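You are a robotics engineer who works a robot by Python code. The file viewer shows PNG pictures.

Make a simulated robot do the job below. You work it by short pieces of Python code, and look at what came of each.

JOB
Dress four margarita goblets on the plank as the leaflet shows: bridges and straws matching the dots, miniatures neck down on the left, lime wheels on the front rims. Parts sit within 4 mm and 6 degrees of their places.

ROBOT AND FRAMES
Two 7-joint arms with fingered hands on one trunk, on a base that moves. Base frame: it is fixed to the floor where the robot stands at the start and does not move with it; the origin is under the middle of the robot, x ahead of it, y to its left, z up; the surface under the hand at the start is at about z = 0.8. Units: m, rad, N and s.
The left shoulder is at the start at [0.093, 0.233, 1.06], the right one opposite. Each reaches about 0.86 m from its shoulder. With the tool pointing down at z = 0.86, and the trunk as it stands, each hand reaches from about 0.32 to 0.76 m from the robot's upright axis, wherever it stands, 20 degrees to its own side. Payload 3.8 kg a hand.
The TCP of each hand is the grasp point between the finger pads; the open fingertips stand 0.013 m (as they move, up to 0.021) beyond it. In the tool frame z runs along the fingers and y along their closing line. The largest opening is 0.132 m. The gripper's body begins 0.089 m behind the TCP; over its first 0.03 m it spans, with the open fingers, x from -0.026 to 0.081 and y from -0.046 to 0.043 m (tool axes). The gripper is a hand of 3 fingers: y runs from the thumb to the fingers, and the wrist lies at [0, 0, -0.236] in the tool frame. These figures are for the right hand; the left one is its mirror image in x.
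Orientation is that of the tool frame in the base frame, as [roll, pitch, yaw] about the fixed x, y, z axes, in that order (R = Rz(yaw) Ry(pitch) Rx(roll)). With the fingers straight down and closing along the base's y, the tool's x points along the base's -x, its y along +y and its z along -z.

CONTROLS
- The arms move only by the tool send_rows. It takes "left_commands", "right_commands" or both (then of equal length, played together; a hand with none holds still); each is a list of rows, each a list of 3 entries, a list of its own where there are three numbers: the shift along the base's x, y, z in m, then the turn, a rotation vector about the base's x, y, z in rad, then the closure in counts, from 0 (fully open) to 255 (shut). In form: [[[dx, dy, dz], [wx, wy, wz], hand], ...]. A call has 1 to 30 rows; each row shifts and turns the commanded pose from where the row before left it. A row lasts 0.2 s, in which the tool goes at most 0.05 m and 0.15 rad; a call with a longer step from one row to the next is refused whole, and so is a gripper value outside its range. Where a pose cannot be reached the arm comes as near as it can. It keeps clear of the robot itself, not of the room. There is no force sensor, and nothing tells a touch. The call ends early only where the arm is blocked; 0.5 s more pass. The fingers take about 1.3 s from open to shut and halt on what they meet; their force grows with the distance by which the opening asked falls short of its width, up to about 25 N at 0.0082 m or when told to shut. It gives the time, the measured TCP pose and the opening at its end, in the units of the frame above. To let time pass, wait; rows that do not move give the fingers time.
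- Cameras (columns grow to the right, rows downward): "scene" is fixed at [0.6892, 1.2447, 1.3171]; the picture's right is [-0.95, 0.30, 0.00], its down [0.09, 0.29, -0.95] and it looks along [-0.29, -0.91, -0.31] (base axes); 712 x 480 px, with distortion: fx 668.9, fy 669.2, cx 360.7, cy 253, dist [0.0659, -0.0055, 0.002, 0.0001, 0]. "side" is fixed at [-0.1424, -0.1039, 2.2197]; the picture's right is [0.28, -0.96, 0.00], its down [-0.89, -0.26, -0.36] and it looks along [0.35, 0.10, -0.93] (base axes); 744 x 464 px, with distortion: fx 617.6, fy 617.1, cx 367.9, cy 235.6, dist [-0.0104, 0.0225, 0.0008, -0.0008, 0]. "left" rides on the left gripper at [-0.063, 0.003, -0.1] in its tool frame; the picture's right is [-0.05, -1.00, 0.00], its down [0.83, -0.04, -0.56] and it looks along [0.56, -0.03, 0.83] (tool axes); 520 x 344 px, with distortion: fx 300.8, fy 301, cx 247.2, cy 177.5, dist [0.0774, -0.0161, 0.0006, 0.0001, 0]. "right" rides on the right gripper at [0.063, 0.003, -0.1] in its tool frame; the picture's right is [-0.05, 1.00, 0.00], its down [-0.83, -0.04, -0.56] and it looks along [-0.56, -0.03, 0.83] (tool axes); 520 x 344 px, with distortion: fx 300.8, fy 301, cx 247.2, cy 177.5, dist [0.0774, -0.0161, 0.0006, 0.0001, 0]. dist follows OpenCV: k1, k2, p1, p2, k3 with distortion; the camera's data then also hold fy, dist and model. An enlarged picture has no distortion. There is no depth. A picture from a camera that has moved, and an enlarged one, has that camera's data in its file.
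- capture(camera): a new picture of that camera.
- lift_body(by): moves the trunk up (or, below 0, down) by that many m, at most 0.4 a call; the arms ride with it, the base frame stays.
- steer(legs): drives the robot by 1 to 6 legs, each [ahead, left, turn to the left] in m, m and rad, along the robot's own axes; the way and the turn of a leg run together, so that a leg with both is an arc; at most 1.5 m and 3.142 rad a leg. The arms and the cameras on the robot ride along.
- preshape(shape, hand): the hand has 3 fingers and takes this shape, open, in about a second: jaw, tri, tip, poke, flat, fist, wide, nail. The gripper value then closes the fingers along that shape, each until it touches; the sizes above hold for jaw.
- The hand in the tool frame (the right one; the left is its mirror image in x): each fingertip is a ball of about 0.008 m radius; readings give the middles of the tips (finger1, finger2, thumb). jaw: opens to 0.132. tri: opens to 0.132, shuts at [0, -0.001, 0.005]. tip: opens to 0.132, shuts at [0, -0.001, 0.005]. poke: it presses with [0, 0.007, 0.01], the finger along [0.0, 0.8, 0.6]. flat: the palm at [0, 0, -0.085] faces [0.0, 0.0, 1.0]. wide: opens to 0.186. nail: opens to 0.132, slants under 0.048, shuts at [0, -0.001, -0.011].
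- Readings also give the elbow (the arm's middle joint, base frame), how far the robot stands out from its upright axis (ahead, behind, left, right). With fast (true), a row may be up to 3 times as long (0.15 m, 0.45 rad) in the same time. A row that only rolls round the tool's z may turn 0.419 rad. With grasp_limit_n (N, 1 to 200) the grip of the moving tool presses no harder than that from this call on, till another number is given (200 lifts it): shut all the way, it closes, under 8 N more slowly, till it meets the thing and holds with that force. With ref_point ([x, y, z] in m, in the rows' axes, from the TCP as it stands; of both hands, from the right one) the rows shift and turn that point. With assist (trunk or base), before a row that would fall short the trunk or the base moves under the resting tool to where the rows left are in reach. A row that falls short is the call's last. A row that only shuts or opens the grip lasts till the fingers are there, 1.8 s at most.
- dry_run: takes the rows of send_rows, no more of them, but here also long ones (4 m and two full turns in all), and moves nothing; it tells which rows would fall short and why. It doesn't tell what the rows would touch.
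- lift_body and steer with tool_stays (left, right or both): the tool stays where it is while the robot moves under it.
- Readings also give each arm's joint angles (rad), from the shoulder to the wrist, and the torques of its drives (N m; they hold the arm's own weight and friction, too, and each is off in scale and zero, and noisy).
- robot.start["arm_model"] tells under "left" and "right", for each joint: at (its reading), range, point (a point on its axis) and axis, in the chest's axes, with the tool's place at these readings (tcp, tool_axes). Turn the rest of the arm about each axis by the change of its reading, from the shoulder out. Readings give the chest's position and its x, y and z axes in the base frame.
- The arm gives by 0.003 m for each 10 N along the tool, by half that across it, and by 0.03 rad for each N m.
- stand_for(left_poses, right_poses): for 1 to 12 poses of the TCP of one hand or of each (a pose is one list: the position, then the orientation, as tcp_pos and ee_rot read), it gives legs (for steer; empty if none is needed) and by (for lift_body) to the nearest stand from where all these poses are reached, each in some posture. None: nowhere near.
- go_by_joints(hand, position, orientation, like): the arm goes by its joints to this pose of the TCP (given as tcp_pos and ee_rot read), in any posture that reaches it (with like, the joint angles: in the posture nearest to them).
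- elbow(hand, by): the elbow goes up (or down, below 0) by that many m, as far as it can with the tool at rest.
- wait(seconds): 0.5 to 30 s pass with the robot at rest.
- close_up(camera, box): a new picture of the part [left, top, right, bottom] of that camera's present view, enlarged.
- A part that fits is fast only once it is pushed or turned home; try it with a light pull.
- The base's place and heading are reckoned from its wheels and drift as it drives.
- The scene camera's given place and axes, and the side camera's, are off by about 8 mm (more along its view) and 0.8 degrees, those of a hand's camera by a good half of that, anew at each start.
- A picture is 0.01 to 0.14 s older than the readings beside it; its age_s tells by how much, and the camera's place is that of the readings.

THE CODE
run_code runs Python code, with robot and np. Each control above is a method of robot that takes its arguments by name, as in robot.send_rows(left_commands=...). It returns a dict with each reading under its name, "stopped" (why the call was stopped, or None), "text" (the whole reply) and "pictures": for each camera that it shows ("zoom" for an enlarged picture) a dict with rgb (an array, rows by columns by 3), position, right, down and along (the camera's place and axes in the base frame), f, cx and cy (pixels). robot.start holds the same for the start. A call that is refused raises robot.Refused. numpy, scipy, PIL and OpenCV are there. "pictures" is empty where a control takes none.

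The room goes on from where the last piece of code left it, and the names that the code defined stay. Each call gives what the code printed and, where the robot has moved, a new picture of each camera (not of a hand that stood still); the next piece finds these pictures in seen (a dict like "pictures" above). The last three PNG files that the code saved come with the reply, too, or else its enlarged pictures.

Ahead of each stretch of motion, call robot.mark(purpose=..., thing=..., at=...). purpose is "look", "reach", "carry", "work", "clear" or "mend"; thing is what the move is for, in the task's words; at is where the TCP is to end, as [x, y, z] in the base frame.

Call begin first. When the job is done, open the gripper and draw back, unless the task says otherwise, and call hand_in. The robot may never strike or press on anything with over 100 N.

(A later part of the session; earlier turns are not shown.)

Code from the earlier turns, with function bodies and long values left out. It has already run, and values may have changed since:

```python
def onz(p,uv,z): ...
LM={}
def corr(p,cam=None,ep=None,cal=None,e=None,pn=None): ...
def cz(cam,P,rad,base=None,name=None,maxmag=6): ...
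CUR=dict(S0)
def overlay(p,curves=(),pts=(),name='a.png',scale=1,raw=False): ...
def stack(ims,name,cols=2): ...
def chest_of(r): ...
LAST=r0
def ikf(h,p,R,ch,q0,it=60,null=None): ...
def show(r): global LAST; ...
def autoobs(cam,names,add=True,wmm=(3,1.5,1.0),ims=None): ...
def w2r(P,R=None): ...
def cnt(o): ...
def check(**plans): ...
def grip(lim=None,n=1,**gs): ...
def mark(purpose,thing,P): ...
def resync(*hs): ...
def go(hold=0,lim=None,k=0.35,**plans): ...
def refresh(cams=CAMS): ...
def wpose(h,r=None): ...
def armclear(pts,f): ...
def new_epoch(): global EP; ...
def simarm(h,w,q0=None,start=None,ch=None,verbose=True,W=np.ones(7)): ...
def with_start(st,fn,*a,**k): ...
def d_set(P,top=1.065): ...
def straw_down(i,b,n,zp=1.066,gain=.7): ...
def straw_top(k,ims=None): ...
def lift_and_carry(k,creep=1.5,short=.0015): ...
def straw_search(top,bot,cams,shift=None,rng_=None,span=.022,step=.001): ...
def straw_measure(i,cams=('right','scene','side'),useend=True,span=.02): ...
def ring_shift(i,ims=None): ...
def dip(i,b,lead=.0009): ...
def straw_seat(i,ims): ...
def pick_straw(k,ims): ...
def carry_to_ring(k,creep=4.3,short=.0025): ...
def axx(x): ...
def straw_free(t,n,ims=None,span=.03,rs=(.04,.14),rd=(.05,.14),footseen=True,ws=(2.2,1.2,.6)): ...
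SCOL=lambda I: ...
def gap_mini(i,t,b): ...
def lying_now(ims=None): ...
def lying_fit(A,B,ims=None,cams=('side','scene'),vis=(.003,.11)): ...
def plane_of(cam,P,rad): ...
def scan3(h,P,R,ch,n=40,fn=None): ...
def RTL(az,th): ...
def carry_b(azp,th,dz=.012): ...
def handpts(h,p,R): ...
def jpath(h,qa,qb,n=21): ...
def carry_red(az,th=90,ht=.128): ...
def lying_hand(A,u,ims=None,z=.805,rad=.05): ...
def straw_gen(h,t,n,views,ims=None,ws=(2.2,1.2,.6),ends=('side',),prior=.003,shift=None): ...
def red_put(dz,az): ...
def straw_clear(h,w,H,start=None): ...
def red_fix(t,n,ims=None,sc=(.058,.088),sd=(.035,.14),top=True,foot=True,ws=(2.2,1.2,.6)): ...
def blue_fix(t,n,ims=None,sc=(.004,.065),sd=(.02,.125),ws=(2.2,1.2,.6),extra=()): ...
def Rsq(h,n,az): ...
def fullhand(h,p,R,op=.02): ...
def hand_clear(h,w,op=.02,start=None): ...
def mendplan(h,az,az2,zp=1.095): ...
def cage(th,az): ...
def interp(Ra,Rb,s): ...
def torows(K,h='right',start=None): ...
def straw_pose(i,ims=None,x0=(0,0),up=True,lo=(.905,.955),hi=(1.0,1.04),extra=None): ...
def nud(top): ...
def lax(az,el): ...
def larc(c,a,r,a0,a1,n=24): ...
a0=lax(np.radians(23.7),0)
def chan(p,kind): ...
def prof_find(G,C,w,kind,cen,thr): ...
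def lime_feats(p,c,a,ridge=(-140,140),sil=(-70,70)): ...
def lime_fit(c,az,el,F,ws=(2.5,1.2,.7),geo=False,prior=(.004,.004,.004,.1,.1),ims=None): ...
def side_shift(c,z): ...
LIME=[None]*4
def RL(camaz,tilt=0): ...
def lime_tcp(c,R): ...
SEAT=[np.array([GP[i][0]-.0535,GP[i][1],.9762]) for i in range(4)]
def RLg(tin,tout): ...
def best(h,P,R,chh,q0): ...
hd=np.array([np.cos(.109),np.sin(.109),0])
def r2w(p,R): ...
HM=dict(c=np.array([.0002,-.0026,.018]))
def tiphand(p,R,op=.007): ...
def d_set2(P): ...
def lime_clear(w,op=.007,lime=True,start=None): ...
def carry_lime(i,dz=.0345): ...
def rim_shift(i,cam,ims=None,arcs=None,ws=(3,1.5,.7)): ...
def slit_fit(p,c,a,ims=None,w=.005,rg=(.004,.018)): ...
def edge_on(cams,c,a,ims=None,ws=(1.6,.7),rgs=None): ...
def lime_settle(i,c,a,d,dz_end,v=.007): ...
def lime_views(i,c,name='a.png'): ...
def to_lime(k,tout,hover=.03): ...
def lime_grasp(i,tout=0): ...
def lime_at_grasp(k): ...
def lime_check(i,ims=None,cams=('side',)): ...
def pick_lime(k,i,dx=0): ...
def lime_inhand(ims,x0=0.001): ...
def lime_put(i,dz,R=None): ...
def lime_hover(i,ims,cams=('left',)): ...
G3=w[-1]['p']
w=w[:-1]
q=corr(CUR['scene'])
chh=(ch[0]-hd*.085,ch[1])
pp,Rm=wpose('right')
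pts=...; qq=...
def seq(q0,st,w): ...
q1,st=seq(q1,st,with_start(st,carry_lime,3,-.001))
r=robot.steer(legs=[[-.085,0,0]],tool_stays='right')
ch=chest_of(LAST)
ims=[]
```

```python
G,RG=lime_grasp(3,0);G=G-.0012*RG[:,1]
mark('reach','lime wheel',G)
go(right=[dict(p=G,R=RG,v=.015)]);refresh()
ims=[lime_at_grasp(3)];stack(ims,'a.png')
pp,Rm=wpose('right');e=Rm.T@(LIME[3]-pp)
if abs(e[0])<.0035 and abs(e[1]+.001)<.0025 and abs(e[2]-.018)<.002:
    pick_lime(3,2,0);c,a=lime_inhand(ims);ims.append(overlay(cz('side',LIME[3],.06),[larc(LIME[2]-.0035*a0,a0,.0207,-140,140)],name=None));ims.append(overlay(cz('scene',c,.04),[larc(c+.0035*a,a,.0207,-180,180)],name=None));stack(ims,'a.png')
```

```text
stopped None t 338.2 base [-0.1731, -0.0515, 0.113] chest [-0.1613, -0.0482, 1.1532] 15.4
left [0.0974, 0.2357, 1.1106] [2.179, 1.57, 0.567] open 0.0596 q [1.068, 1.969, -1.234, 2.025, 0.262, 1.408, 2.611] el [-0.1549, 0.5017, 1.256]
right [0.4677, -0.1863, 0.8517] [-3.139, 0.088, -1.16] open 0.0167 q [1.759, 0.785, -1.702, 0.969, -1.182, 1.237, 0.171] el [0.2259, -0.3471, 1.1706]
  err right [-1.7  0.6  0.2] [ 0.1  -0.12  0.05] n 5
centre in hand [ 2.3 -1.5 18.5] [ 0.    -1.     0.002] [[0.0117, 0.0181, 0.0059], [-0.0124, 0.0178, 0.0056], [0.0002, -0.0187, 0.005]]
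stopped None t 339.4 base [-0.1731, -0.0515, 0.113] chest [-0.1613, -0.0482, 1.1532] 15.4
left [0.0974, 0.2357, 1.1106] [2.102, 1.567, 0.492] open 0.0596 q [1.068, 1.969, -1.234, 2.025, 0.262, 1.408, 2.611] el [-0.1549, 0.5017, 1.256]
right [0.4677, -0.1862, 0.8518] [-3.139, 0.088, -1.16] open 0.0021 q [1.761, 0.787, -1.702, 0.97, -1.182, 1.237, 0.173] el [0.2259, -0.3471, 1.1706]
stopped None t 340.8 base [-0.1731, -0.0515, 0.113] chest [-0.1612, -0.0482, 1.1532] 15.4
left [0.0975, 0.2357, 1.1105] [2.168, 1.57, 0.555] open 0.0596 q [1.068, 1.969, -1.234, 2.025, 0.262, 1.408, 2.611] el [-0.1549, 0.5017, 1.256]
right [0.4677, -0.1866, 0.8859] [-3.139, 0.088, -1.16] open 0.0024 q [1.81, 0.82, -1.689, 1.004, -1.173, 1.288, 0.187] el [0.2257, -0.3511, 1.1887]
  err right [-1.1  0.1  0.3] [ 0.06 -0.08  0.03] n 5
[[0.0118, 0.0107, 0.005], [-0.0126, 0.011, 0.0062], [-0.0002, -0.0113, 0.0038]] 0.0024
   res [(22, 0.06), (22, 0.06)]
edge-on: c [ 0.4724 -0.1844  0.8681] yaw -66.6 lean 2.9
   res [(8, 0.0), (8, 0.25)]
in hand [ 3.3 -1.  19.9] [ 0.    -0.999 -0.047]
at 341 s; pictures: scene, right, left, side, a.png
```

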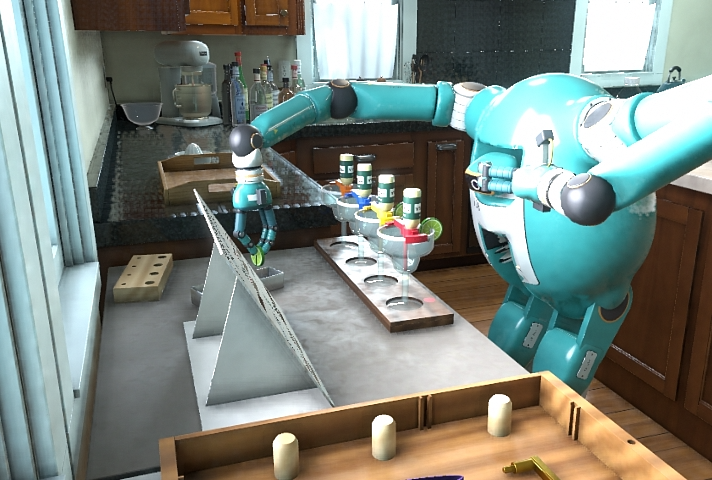

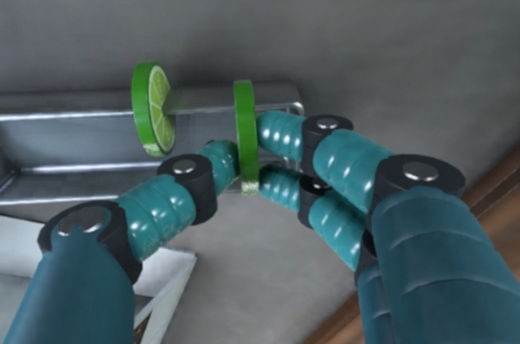

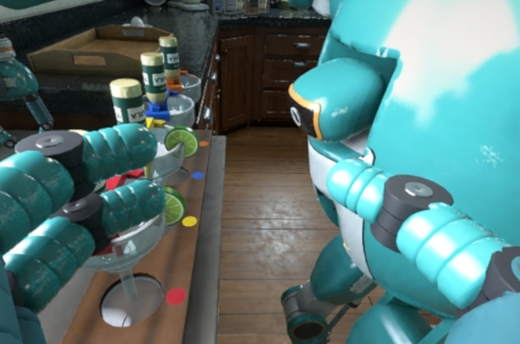

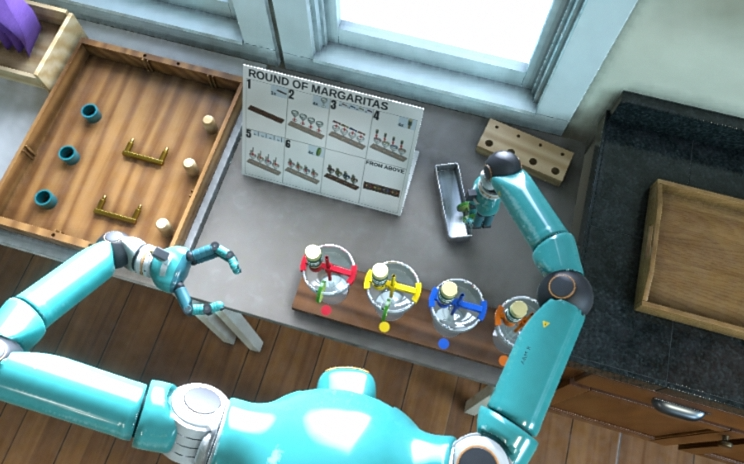

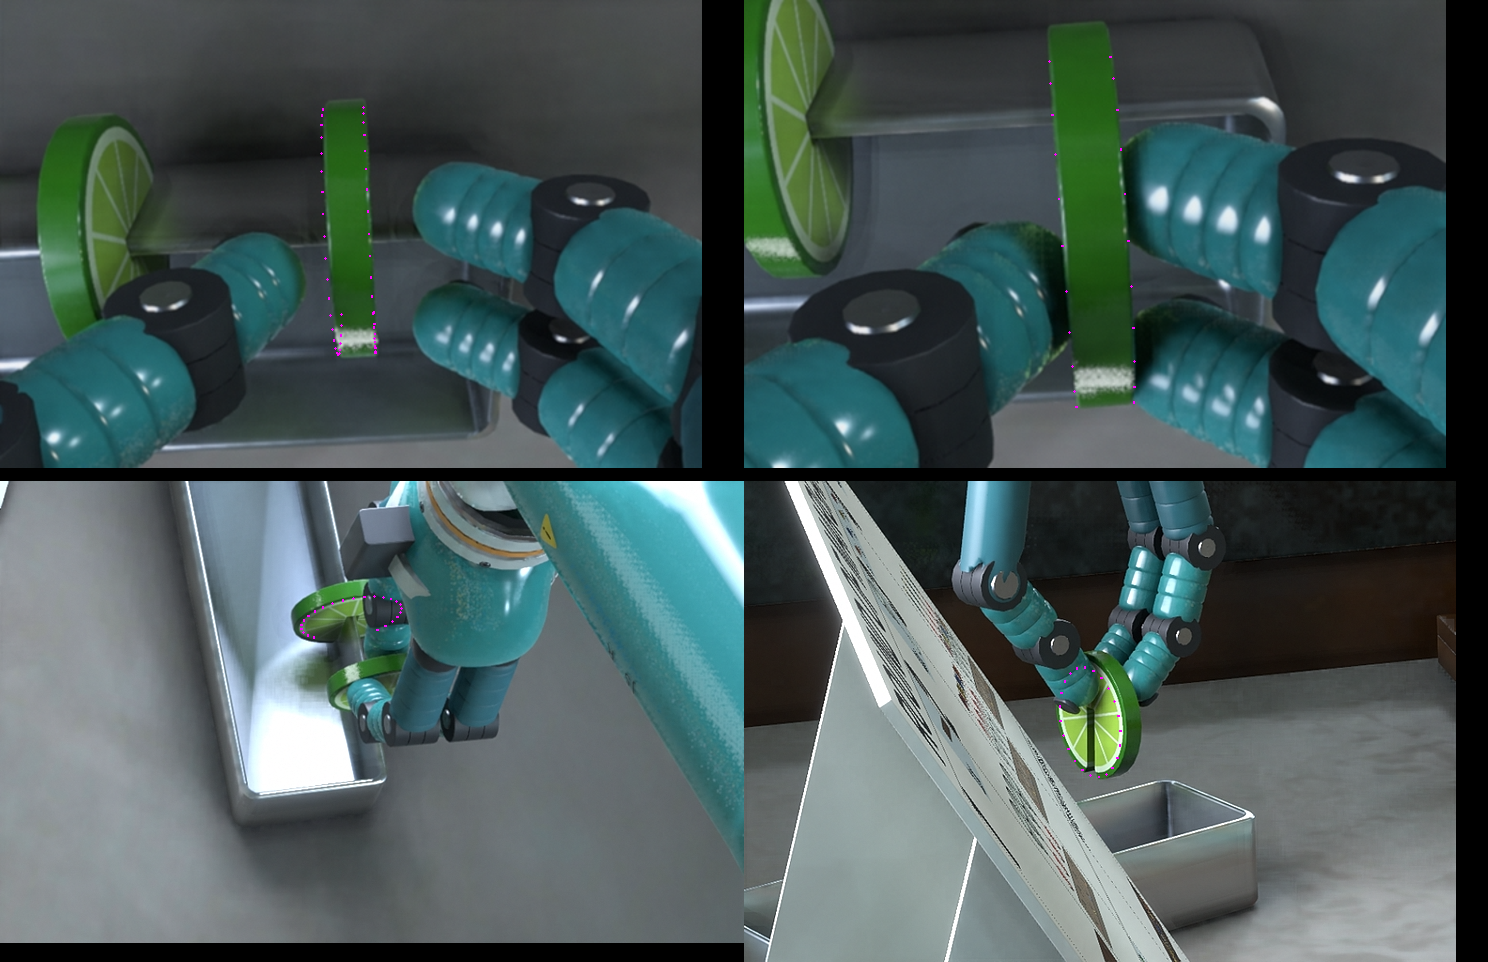

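```python
HM['c']=np.array([.0023,-.001,.0185])
w=carry_lime(2,.0335);Ts,R=lime_put(2,-.002)
simarm('right',w+[dict(p=Ts)]);o=lime_clear(w+[dict(p=Ts)])
if check(right=w+[dict(p=Ts)]) and o[:,:2].min()>.011:
    go(right=w);refresh()
    ims=[];c,a,out=lime_hover(2,ims)
    sl=rim_shift(2,'left',ims,arcs=[(.0555,165,190,0),(.0515,130,168,0)]);sr=rim_shift(2,'right',ims)
    ims.append(cz('scene',SEAT[2]+[0,0,.02],.04,maxmag=10));stack(ims,'a.png')
```

```text
rows 21 maxerr 0.0000 max q4 2.32 min margins [0.7  1.21 0.88 0.19 1.66 0.28 2.67] clear set 0.084 leaf 0.204
  elbow z [1.2  1.23 1.26 1.28 1.3  1.31 1.32 1.32 1.31 1.29 1.28] end q [ 2.06  1.32 -1.56  2.32 -1.2   1.41 -0.09] el [ 0.141 -0.472  1.283]
 hand-set 0.012 lime-set 0.021 leaf 0.139 body 0.148 rows 21
21 rows: every row is in reach
stopped None t 345.1 base [-0.1731, -0.0515, 0.113] chest [-0.1615, -0.0477, 1.1553] 15.0
left [0.0974, 0.2357, 1.1106] [2.237, 1.569, 0.626] open 0.0596 q [1.065, 1.96, -1.237, 2.019, 0.258, 1.407, 2.611] el [-0.1547, 0.506, 1.2532]
right [0.1689, -0.1917, 1.0291] [3.093, 0.091, -0.006] open 0.0024 q [2.115, 1.332, -1.518, 2.29, -1.107, 1.471, -0.11] el [0.1318, -0.4716, 1.2994]
  err right [-0.   1.2  0.7] [-0.06  0.21 -0.15] n 19
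   res [(22, 0.06), (22, 0.07)]
edge-on: c [ 0.1726 -0.1916  1.0113] yaw -0.8 lean -0.8
   res [(19, 0.14), (19, 0.27)]
c [ 0.1721 -0.1916  1.012 ] az 89.2 el -0.8 
left lime-seat [-1.17  0.72 35.81]
   res [(14, 0.0), (14, 0.03)]
slit dir [ 0.003 -0.013 -1.   ] 0.2 deg width 5.2 off -0.3
by the hand [-0.73  0.72 35.13]
   res [(15, 0.06), (16, 0.06)]
left rim seen off by [-0.26 -0.52]
   res [(16, 0.05), (16, 0.04)]
right rim seen off by [0.69 0.75]
at 345 s; pictures: scene, right, left, side, a.png
```

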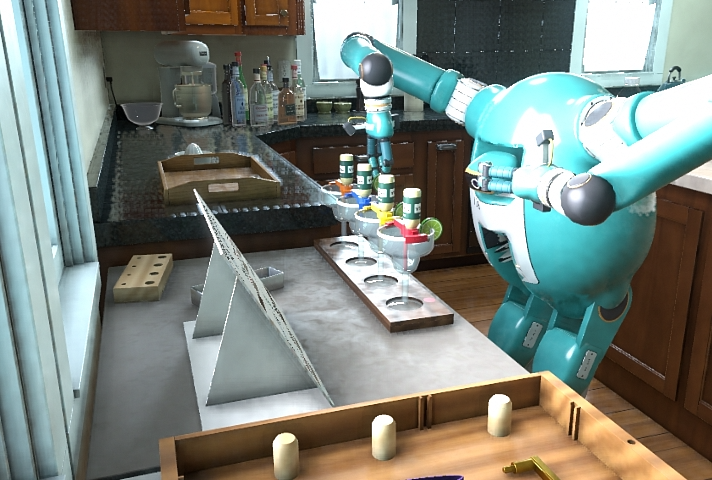

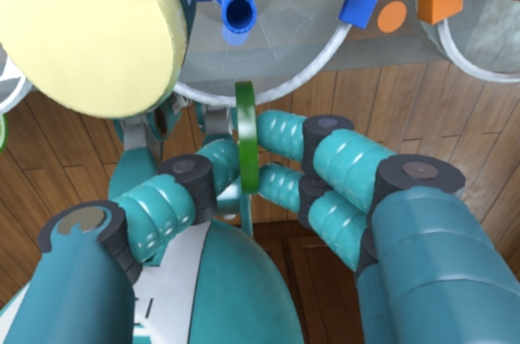

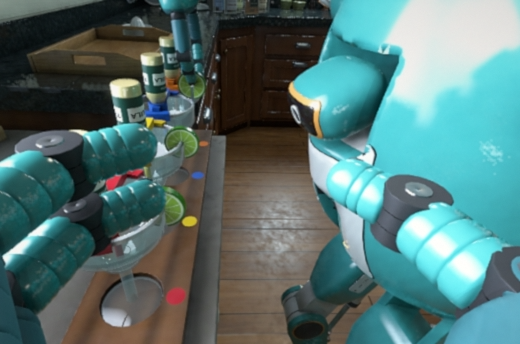

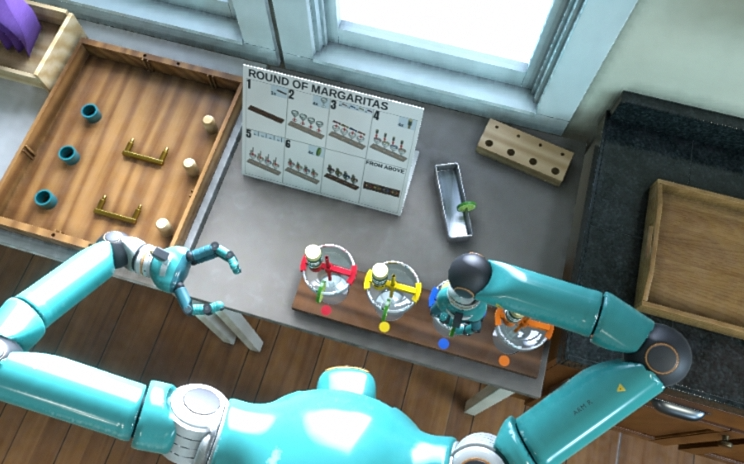

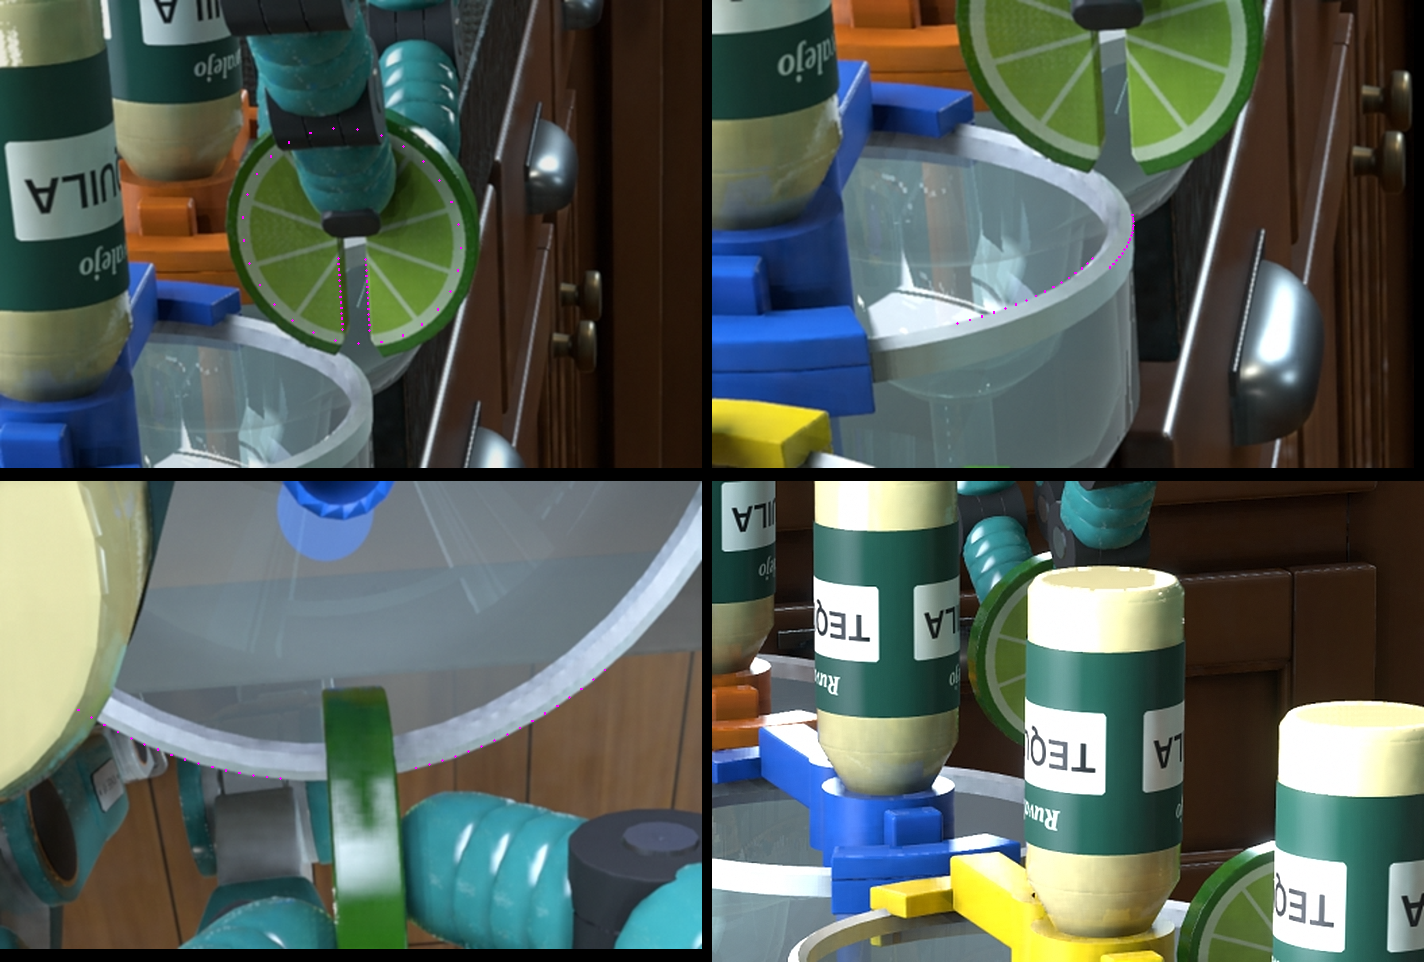

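```python
d=out['left'][1];c=np.array([SEAT[2][0]-.0004,SEAT[2][1]+.0006,1.0118])
w=lime_settle(2,c,a,d,-.0003)
if check(right=w):
    go(right=w,k=0);refresh();lime_views(2,SEAT[2]);pp,Rm=wpose('right');print((pp+Rm@HM['c']-SEAT[2])*1000)
```

```text
turn [0.8 0.2 0.8] shift [  0.4  -0.6 -35.6]
6 rows: every row is in reach
stopped None t 346.5 base [-0.1731, -0.0515, 0.113] chest [-0.1613, -0.0477, 1.1553] 15.0
left [0.0975, 0.2357, 1.1105] [2.242, 1.569, 0.631] open 0.0596 q [1.065, 1.96, -1.237, 2.019, 0.258, 1.407, 2.611] el [-0.1547, 0.506, 1.2532]
right [0.1703, -0.1938, 0.9918] [3.106, 0.088, 0.008] open 0.0024 q [2.032, 1.326, -1.548, 2.325, -1.211, 1.401, -0.105] el [0.1376, -0.4714, 1.2815]
  err right [ 0.9 -0.4 -0.9] [-0.07 -0.22 -0.12] n 6
[ 0.6408 -0.4726 -2.9366]
at 347 s; pictures: scene, right, side, a.png
```

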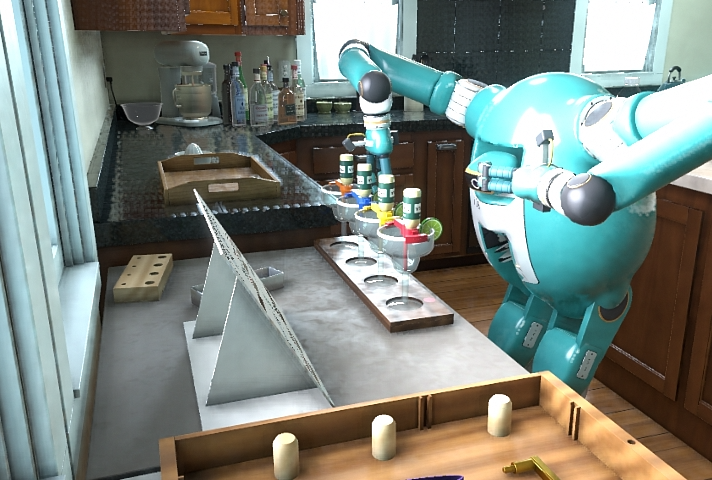

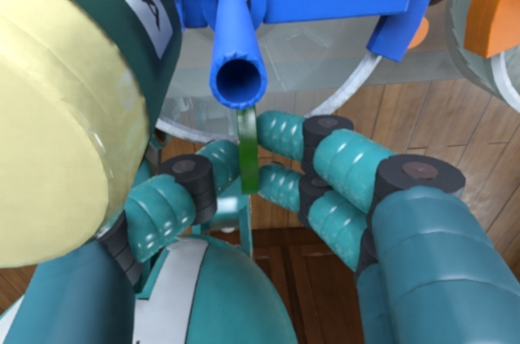

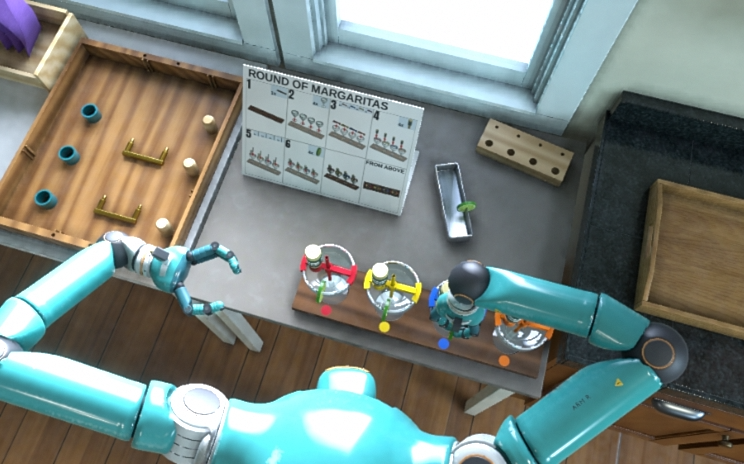

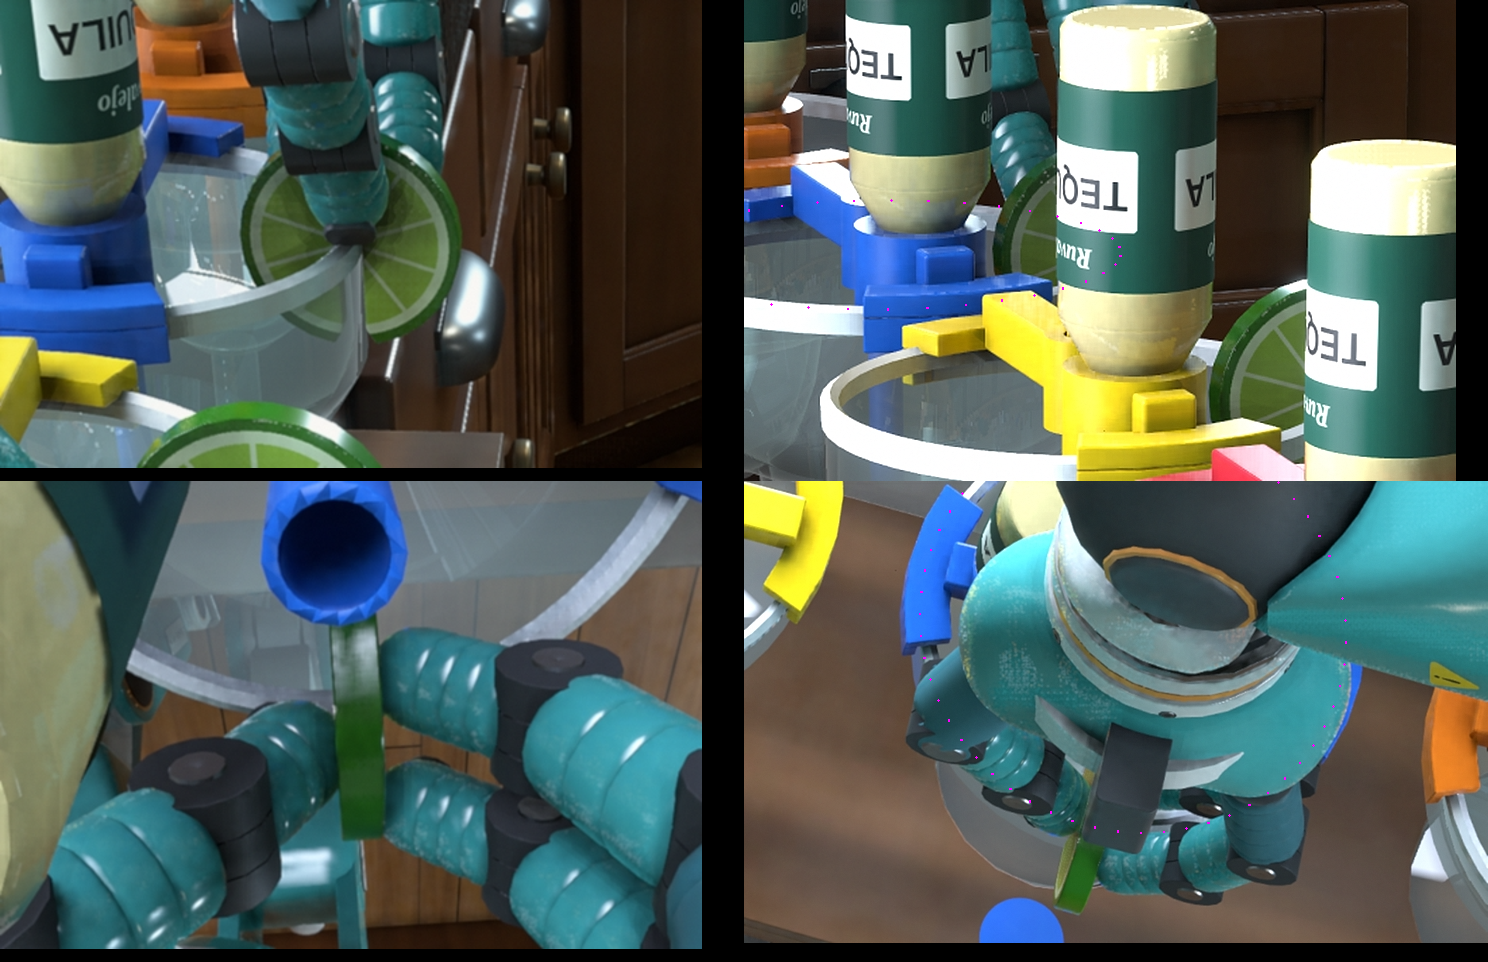

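```python
mark('clear','lime wheel',[.170,-.194,1.10])
grip(right=cnt(.019))
w=to_lime(2,8);G,RG=lime_grasp(2,8);sh=.0015*RG[:,0]-.0012*RG[:,1];w[-1]['p']=G+sh;w[-2]['p']=w[-2]['p']+sh
simarm('right',w);o=lime_clear(w,.019,False)
if check(right=w):
    mark('reach','lime wheel',w[-1]['p'])
    go(right=w);refresh()
    ims=[lime_at_grasp(2)];lime_check(2,ims);stack(ims,'a.png')
```

```text
stopped None t 347.7 base [-0.1731, -0.0515, 0.113] chest [-0.1614, -0.0477, 1.1553] 15.0
left [0.0975, 0.2357, 1.1105] [2.167, 1.568, 0.554] open 0.0596 q [1.065, 1.96, -1.237, 2.019, 0.258, 1.407, 2.611] el [-0.1547, 0.506, 1.2532]
right [0.1703, -0.1938, 0.9923] [3.106, 0.086, 0.008] open 0.0173 q [2.033, 1.326, -1.546, 2.327, -1.211, 1.401, -0.105] el [0.1376, -0.4714, 1.2815]
right [[0.0115, 0.0174, 0.0064], [-0.0112, 0.0185, 0.0059], [0.0, -0.019, 0.0048]]
 rows 22 maxerr 0.0000 max q4 2.32 min margins [0.76 1.13 0.91 0.2  1.64 0.34 2.63] clear set 0.045 leaf 0.180
  elbow z [1.29 1.3  1.32 1.31 1.3  1.29 1.27 1.24 1.2  1.18 1.16] end q [ 1.72  0.72 -1.65  0.84 -1.22  1.14  0.11] el [ 0.228 -0.33   1.159]
 hand-set 0.012 lime-set 1.000 leaf 0.129 body 0.149 rows 22
22 rows: every row is in reach
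stopped None t 352.4 base [-0.1731, -0.0515, 0.113] chest [-0.1598, -0.0476, 1.1543] 15.3
left [0.0975, 0.2357, 1.1105] [-0.924, 1.571, -2.538] open 0.0596 q [1.141, 1.967, -1.307, 2.026, 0.255, 1.407, 2.615] el [-0.1536, 0.5031, 1.2549]
right [0.5088, -0.1714, 0.8524] [-3.002, 0.082, -1.148] open 0.0176 q [1.733, 0.731, -1.655, 0.859, -1.225, 1.14, 0.122] el [0.2295, -0.3306, 1.1577]
  err right [-1.6 -0.7  1.1] [-0.24 -0.08  0.06] n 22
centre in hand [ 0.  -1.6 18.7] [ 0.012 -0.99   0.137] [[0.0115, 0.0174, 0.0064], [-0.0112, 0.0185, 0.0059], [0.0, -0.019, 0.0048]]
   res [(22, 0.09), (22, 0.06)]
edge-on: c [ 0.1733 -0.1937  0.9732] yaw -0.6 lean 0.4
   res [(42, 0.12)]
c [ 0.1721 -0.1937  0.9746] az 89.4 el 0.4 
lime-seat [ 0.  -1.4 -3. ] [-1.2 -1.4 -1.6]
at 352 s; pictures: scene, right, side, a.png
```

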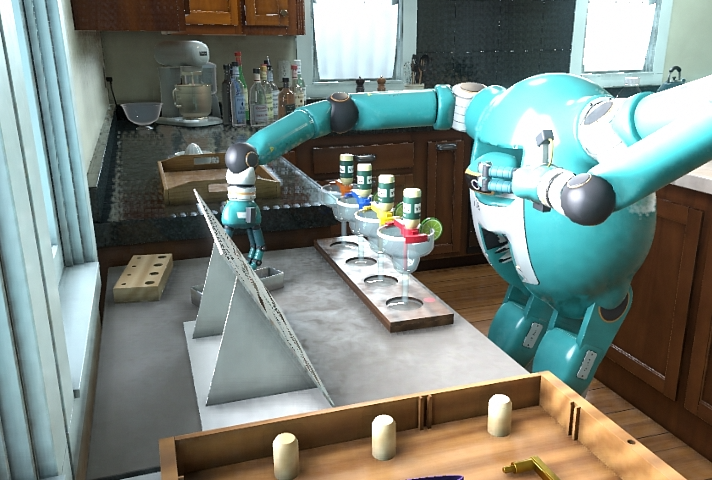

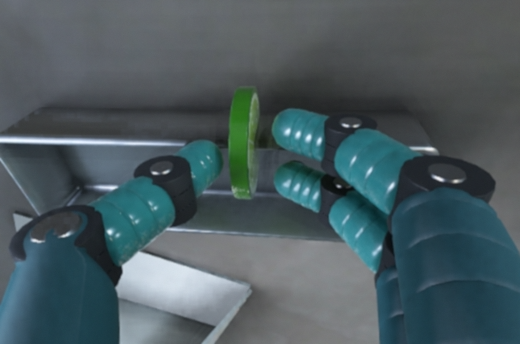

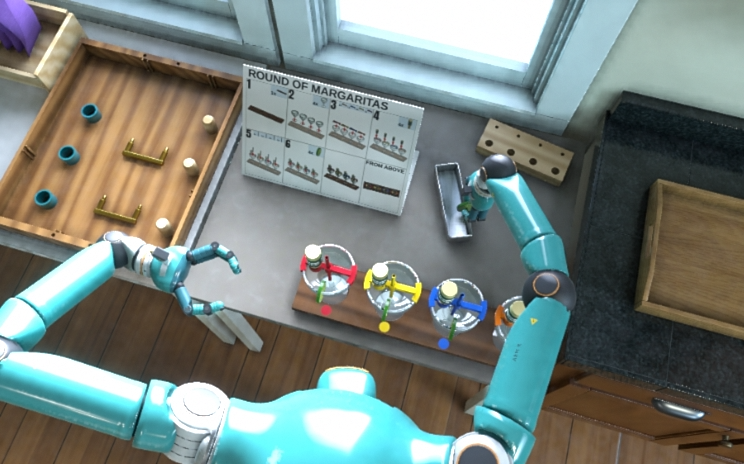

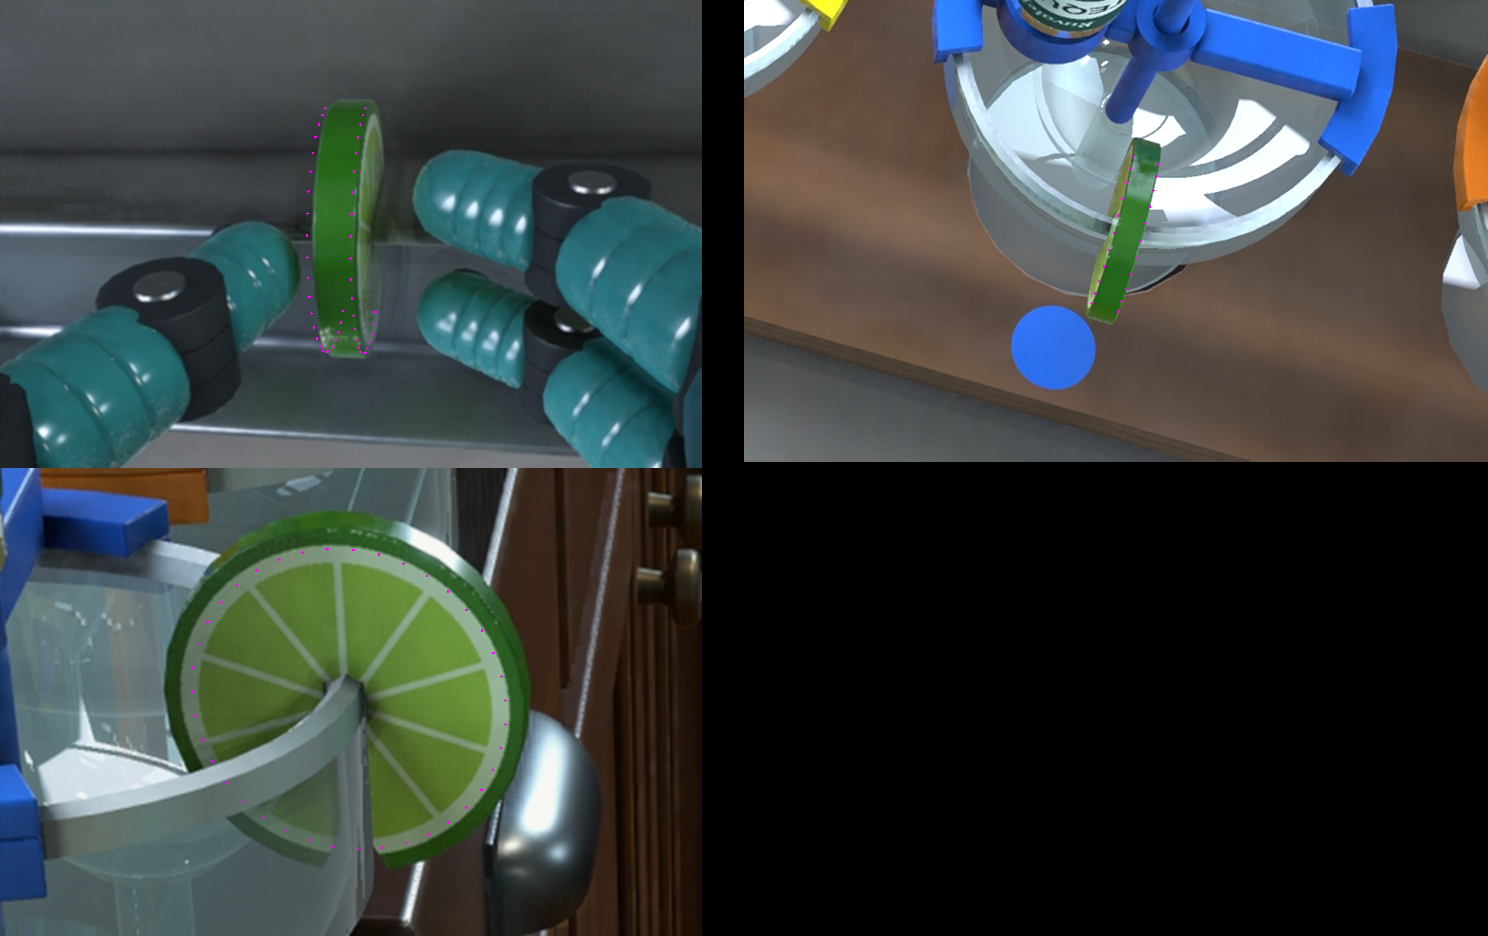

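```python
pick_lime(2,3,0);ims=[];c,a=lime_inhand(ims,0)
ims.append(cz('side',LIME[2],.09));stack(ims,'a.png')
HM['c']=np.array([-.0002,HM['c'][1],.0187])
w=carry_lime(3,.0335);Ts,R=lime_put(3,-.002)
simarm('right',w+[dict(p=Ts)]);o=lime_clear(w+[dict(p=Ts)]);check(right=w+[dict(p=Ts)])
```

```text
stopped None t 353.5 base [-0.1731, -0.0515, 0.113] chest [-0.1598, -0.0477, 1.1543] 15.3
left [0.0976, 0.2357, 1.1104] [2.227, 1.568, 0.612] open 0.0596 q [1.141, 1.967, -1.307, 2.026, 0.255, 1.407, 2.615] el [-0.1536, 0.5031, 1.2549]
right [0.5088, -0.1715, 0.8527] [-3.002, 0.082, -1.148] open 0.0023 q [1.733, 0.733, -1.655, 0.862, -1.225, 1.14, 0.124] el [0.2295, -0.3306, 1.1577]
stopped None t 354.9 base [-0.1731, -0.0515, 0.113] chest [-0.1599, -0.0477, 1.1544] 15.3
left [0.0974, 0.2357, 1.1105] [2.155, 1.57, 0.543] open 0.0596 q [1.141, 1.967, -1.307, 2.026, 0.255, 1.407, 2.615] el [-0.1536, 0.5031, 1.2549]
right [0.5098, -0.1715, 0.8868] [-3.002, 0.084, -1.148] open 0.0017 q [1.785, 0.764, -1.644, 0.892, -1.218, 1.19, 0.138] el [0.229, -0.3363, 1.1777]
  err right [-0.1 -0.5  1.1] [-0.05 -0.    0.04] n 5
[[0.0118, 0.0093, 0.0066], [-0.012, 0.0106, 0.0058], [0.001, -0.0108, 0.0041]] 0.0017
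   res [(22, 0.16), (22, 0.07)]
edge-on: c [ 0.5155 -0.1669  0.8691] yaw -65.2 lean 9.4
   res [(8, 0.0), (8, 0.14)]
in hand [ 0.2 -0.7 19.7] [-0.02  -1.    -0.024]
 rows 21 maxerr 0.0000 max q4 2.36 min margins [0.77 0.74 0.92 0.15 1.62 0.19 2.39] clear set 0.073 leaf 0.195
  elbow z [1.19 1.22 1.25 1.28 1.29 1.3  1.29 1.28 1.28 1.27 1.27] end q [ 1.98  1.81 -1.61  2.36 -1.24  1.48 -0.52] el [ 0.016 -0.566  1.267]
 hand-set 0.014 lime-set 0.020 leaf 0.126 body 0.180 rows 21
21 rows: every row is in reach
at 355 s; pictures: scene, right, left, side, a.png
```

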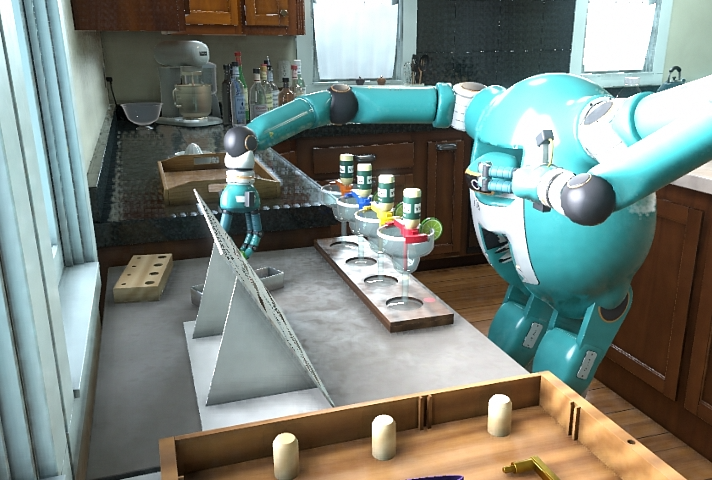

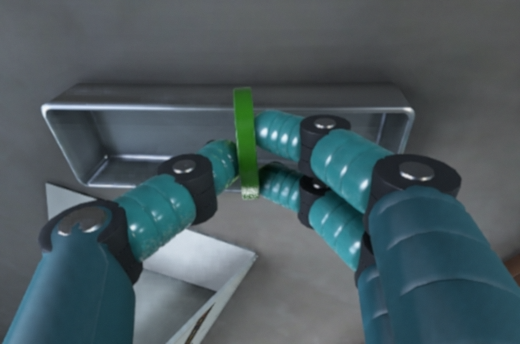

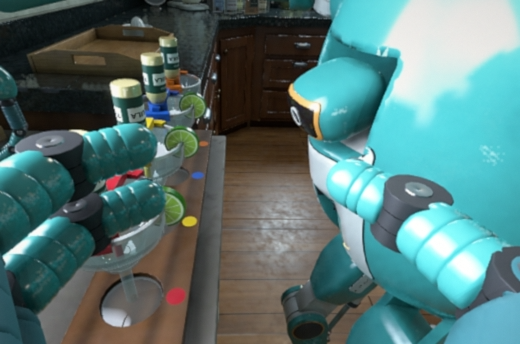

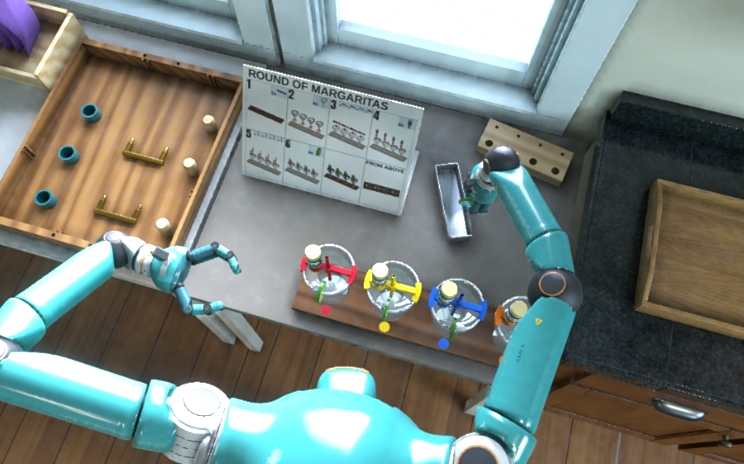

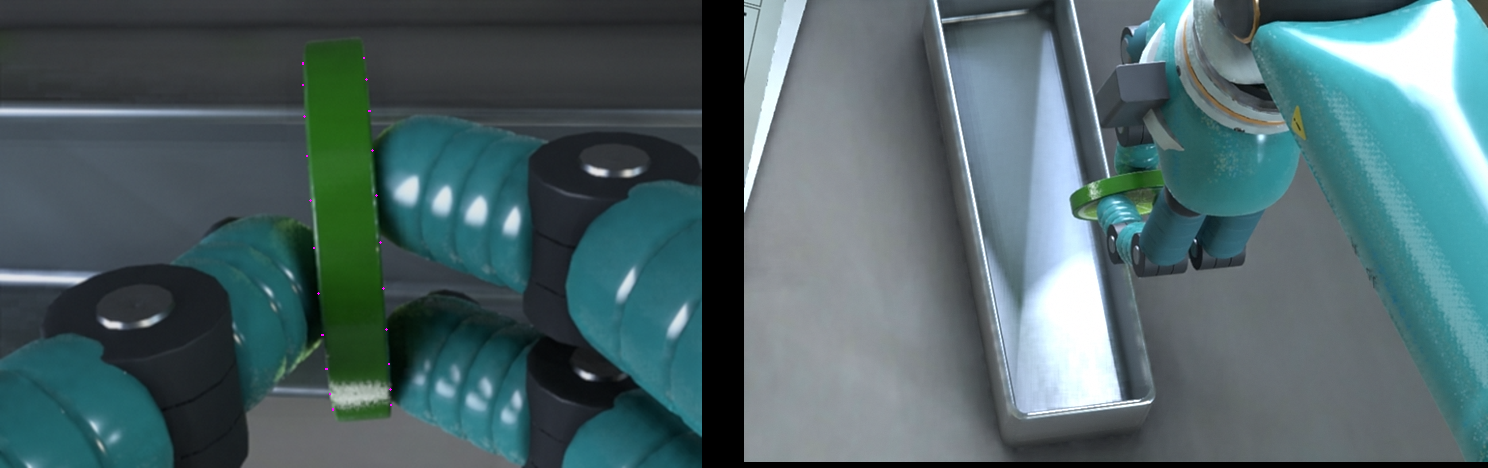

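```python
go(right=w);refresh()
ims=[];c,a,out=lime_hover(3,ims)
sl=rim_shift(3,'left',ims,arcs=[(.0555,165,190,0),(.0515,130,168,0)]);sr=rim_shift(3,'right',ims)
ims.append(cz('side',SEAT[3]+[0,0,.02],.05,maxmag=10));stack(ims,'a.png')
```

```text
stopped None t 359.0 base [-0.1731, -0.0515, 0.113] chest [-0.1607, -0.048, 1.1533] 15.5
left [0.0975, 0.2357, 1.1106] [2.224, 1.568, 0.611] open 0.0596 q [1.143, 1.972, -1.306, 2.028, 0.257, 1.408, 2.615] el [-0.1536, 0.5031, 1.2549]
right [0.1723, -0.3317, 1.0267] [3.113, 0.085, -0.026] open 0.0014 q [2.018, 1.819, -1.515, 2.325, -1.157, 1.58, -0.525] el [0.0134, -0.5674, 1.2704]
  err right [ 0.9  1.1 -1.6] [-0.16 -0.11 -0.12] n 19
   res [(22, 0.05), (22, 0.07)]
edge-on: c [ 0.1749 -0.3317  1.0082] yaw 0.0 lean -0.1
   res [(19, 0.18), (19, 0.18)]
c [ 0.1734 -0.3317  1.0104] az 90.0 el -0.1 
left lime-seat [-0.27  0.31 34.15]
   res [(14, 0.06), (14, 0.02)]
slit dir [-0.016 -0.001 -1.   ] -0.9 deg width 5.2 off -0.2
by the hand [ 1.17  0.31 32.  ]
   res [(15, 0.18), (16, 0.04)]
left rim seen off by [-1.49  0.4 ]
   res [(16, 0.05), (16, 0.05)]
right rim seen off by [2.37 0.45]
at 359 s; pictures: scene, right, left, side, a.png
```

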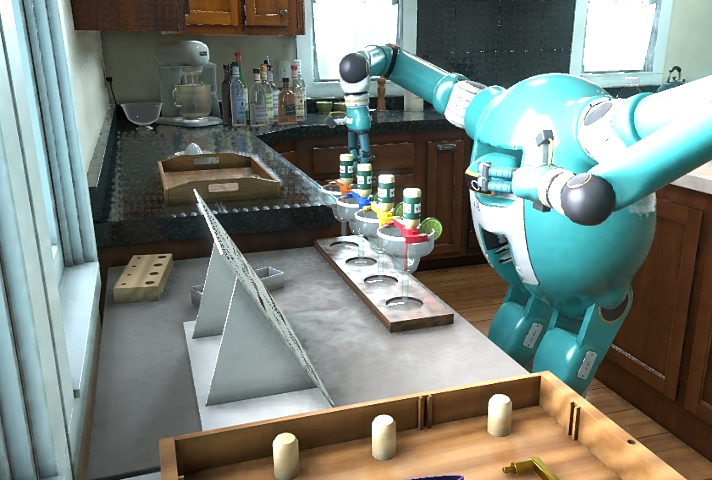

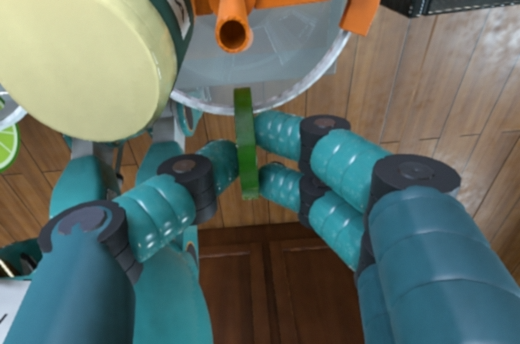

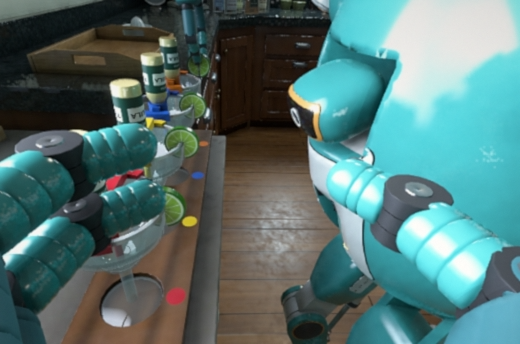

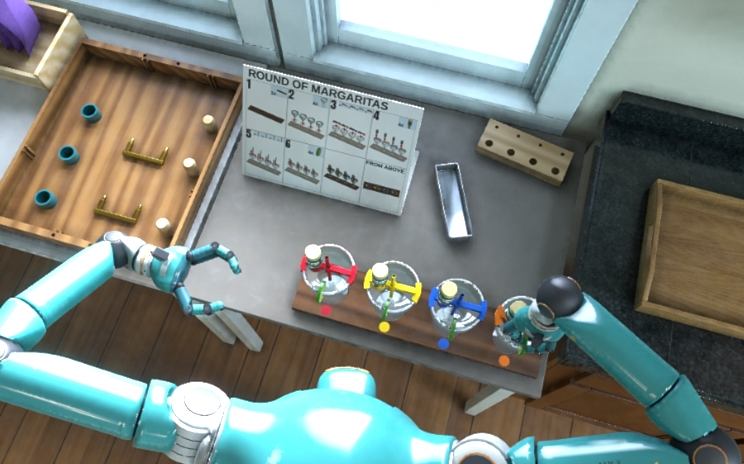

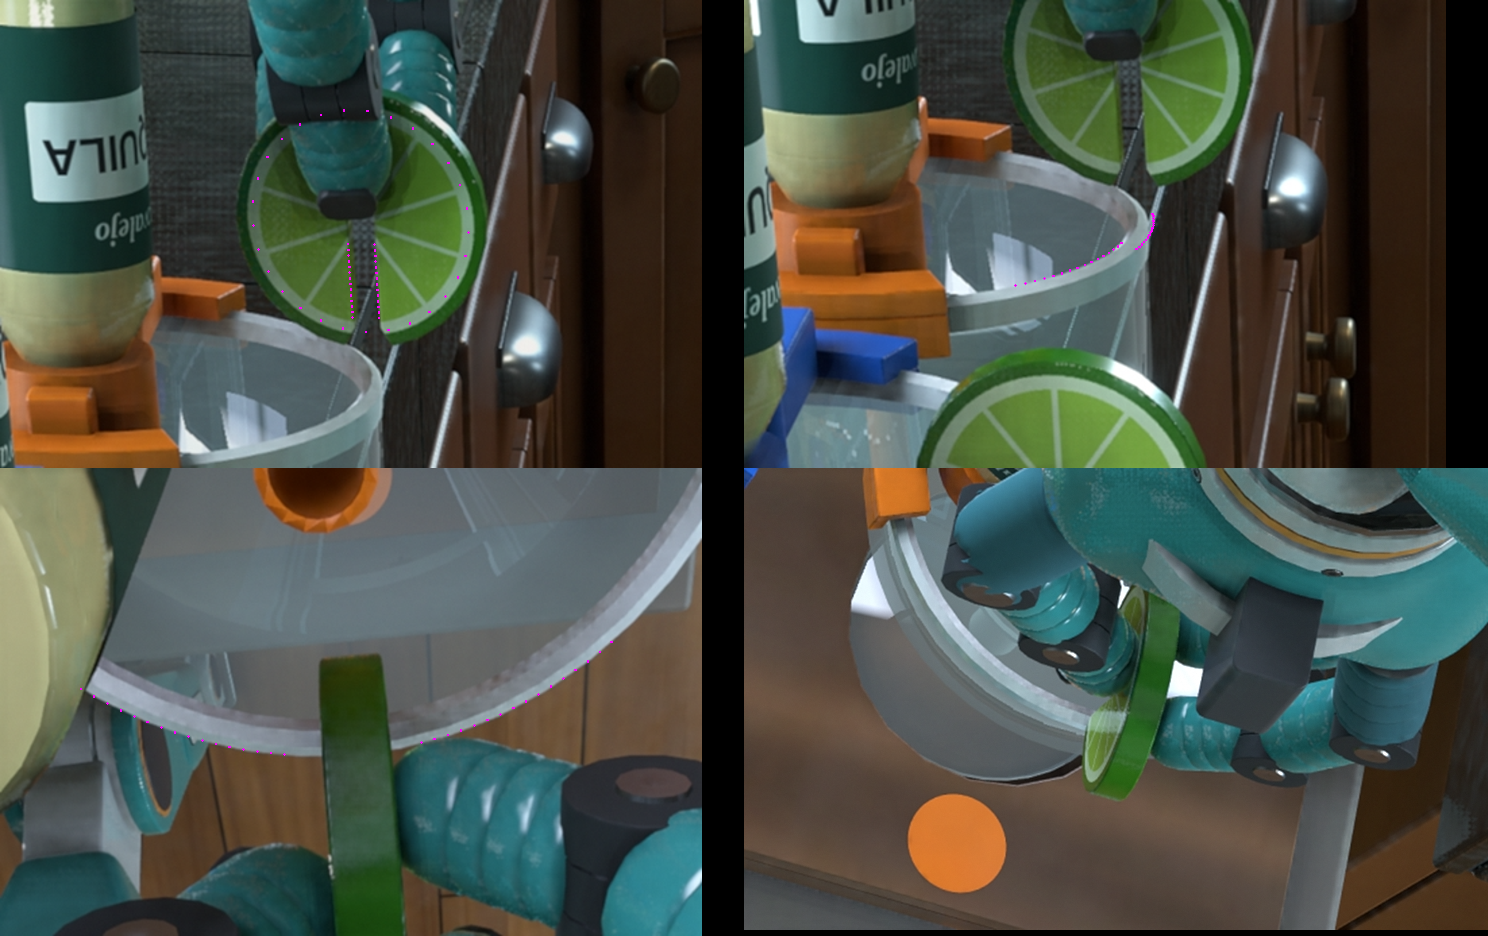

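```python
d=out['left'][1];c=SEAT[3]+[.0002,0,.0325]
w=lime_settle(3,c,a,d,-.0002)
if check(right=w):
    go(right=w,k=0);refresh();lime_views(3,SEAT[3]);pp,Rm=wpose('right');print((pp+Rm@HM['c']-SEAT[3])*1000)
```

```text
turn [ 0.1 -0.9 -0. ] shift [ -0.2   0.  -32.5]
6 rows: every row is in reach
stopped None t 360.6 base [-0.1731, -0.0515, 0.113] chest [-0.1606, -0.048, 1.1533] 15.5
left [0.0976, 0.2357, 1.1105] [2.213, 1.569, 0.598] open 0.0596 q [1.143, 1.972, -1.306, 2.028, 0.257, 1.408, 2.615] el [-0.1536, 0.5031, 1.2549]
right [0.1704, -0.3329, 0.9949] [3.113, 0.069, -0.025] open 0.0014 q [1.946, 1.819, -1.545, 2.374, -1.244, 1.489, -0.506] el [0.0149, -0.5677, 1.2627]
  err right [-0.8 -0.4 -0.2] [-0.2  -0.09  0.02] n 6
[-0.642   0.4084  0.9057]
at 361 s; pictures: scene, right, side, a.png
```

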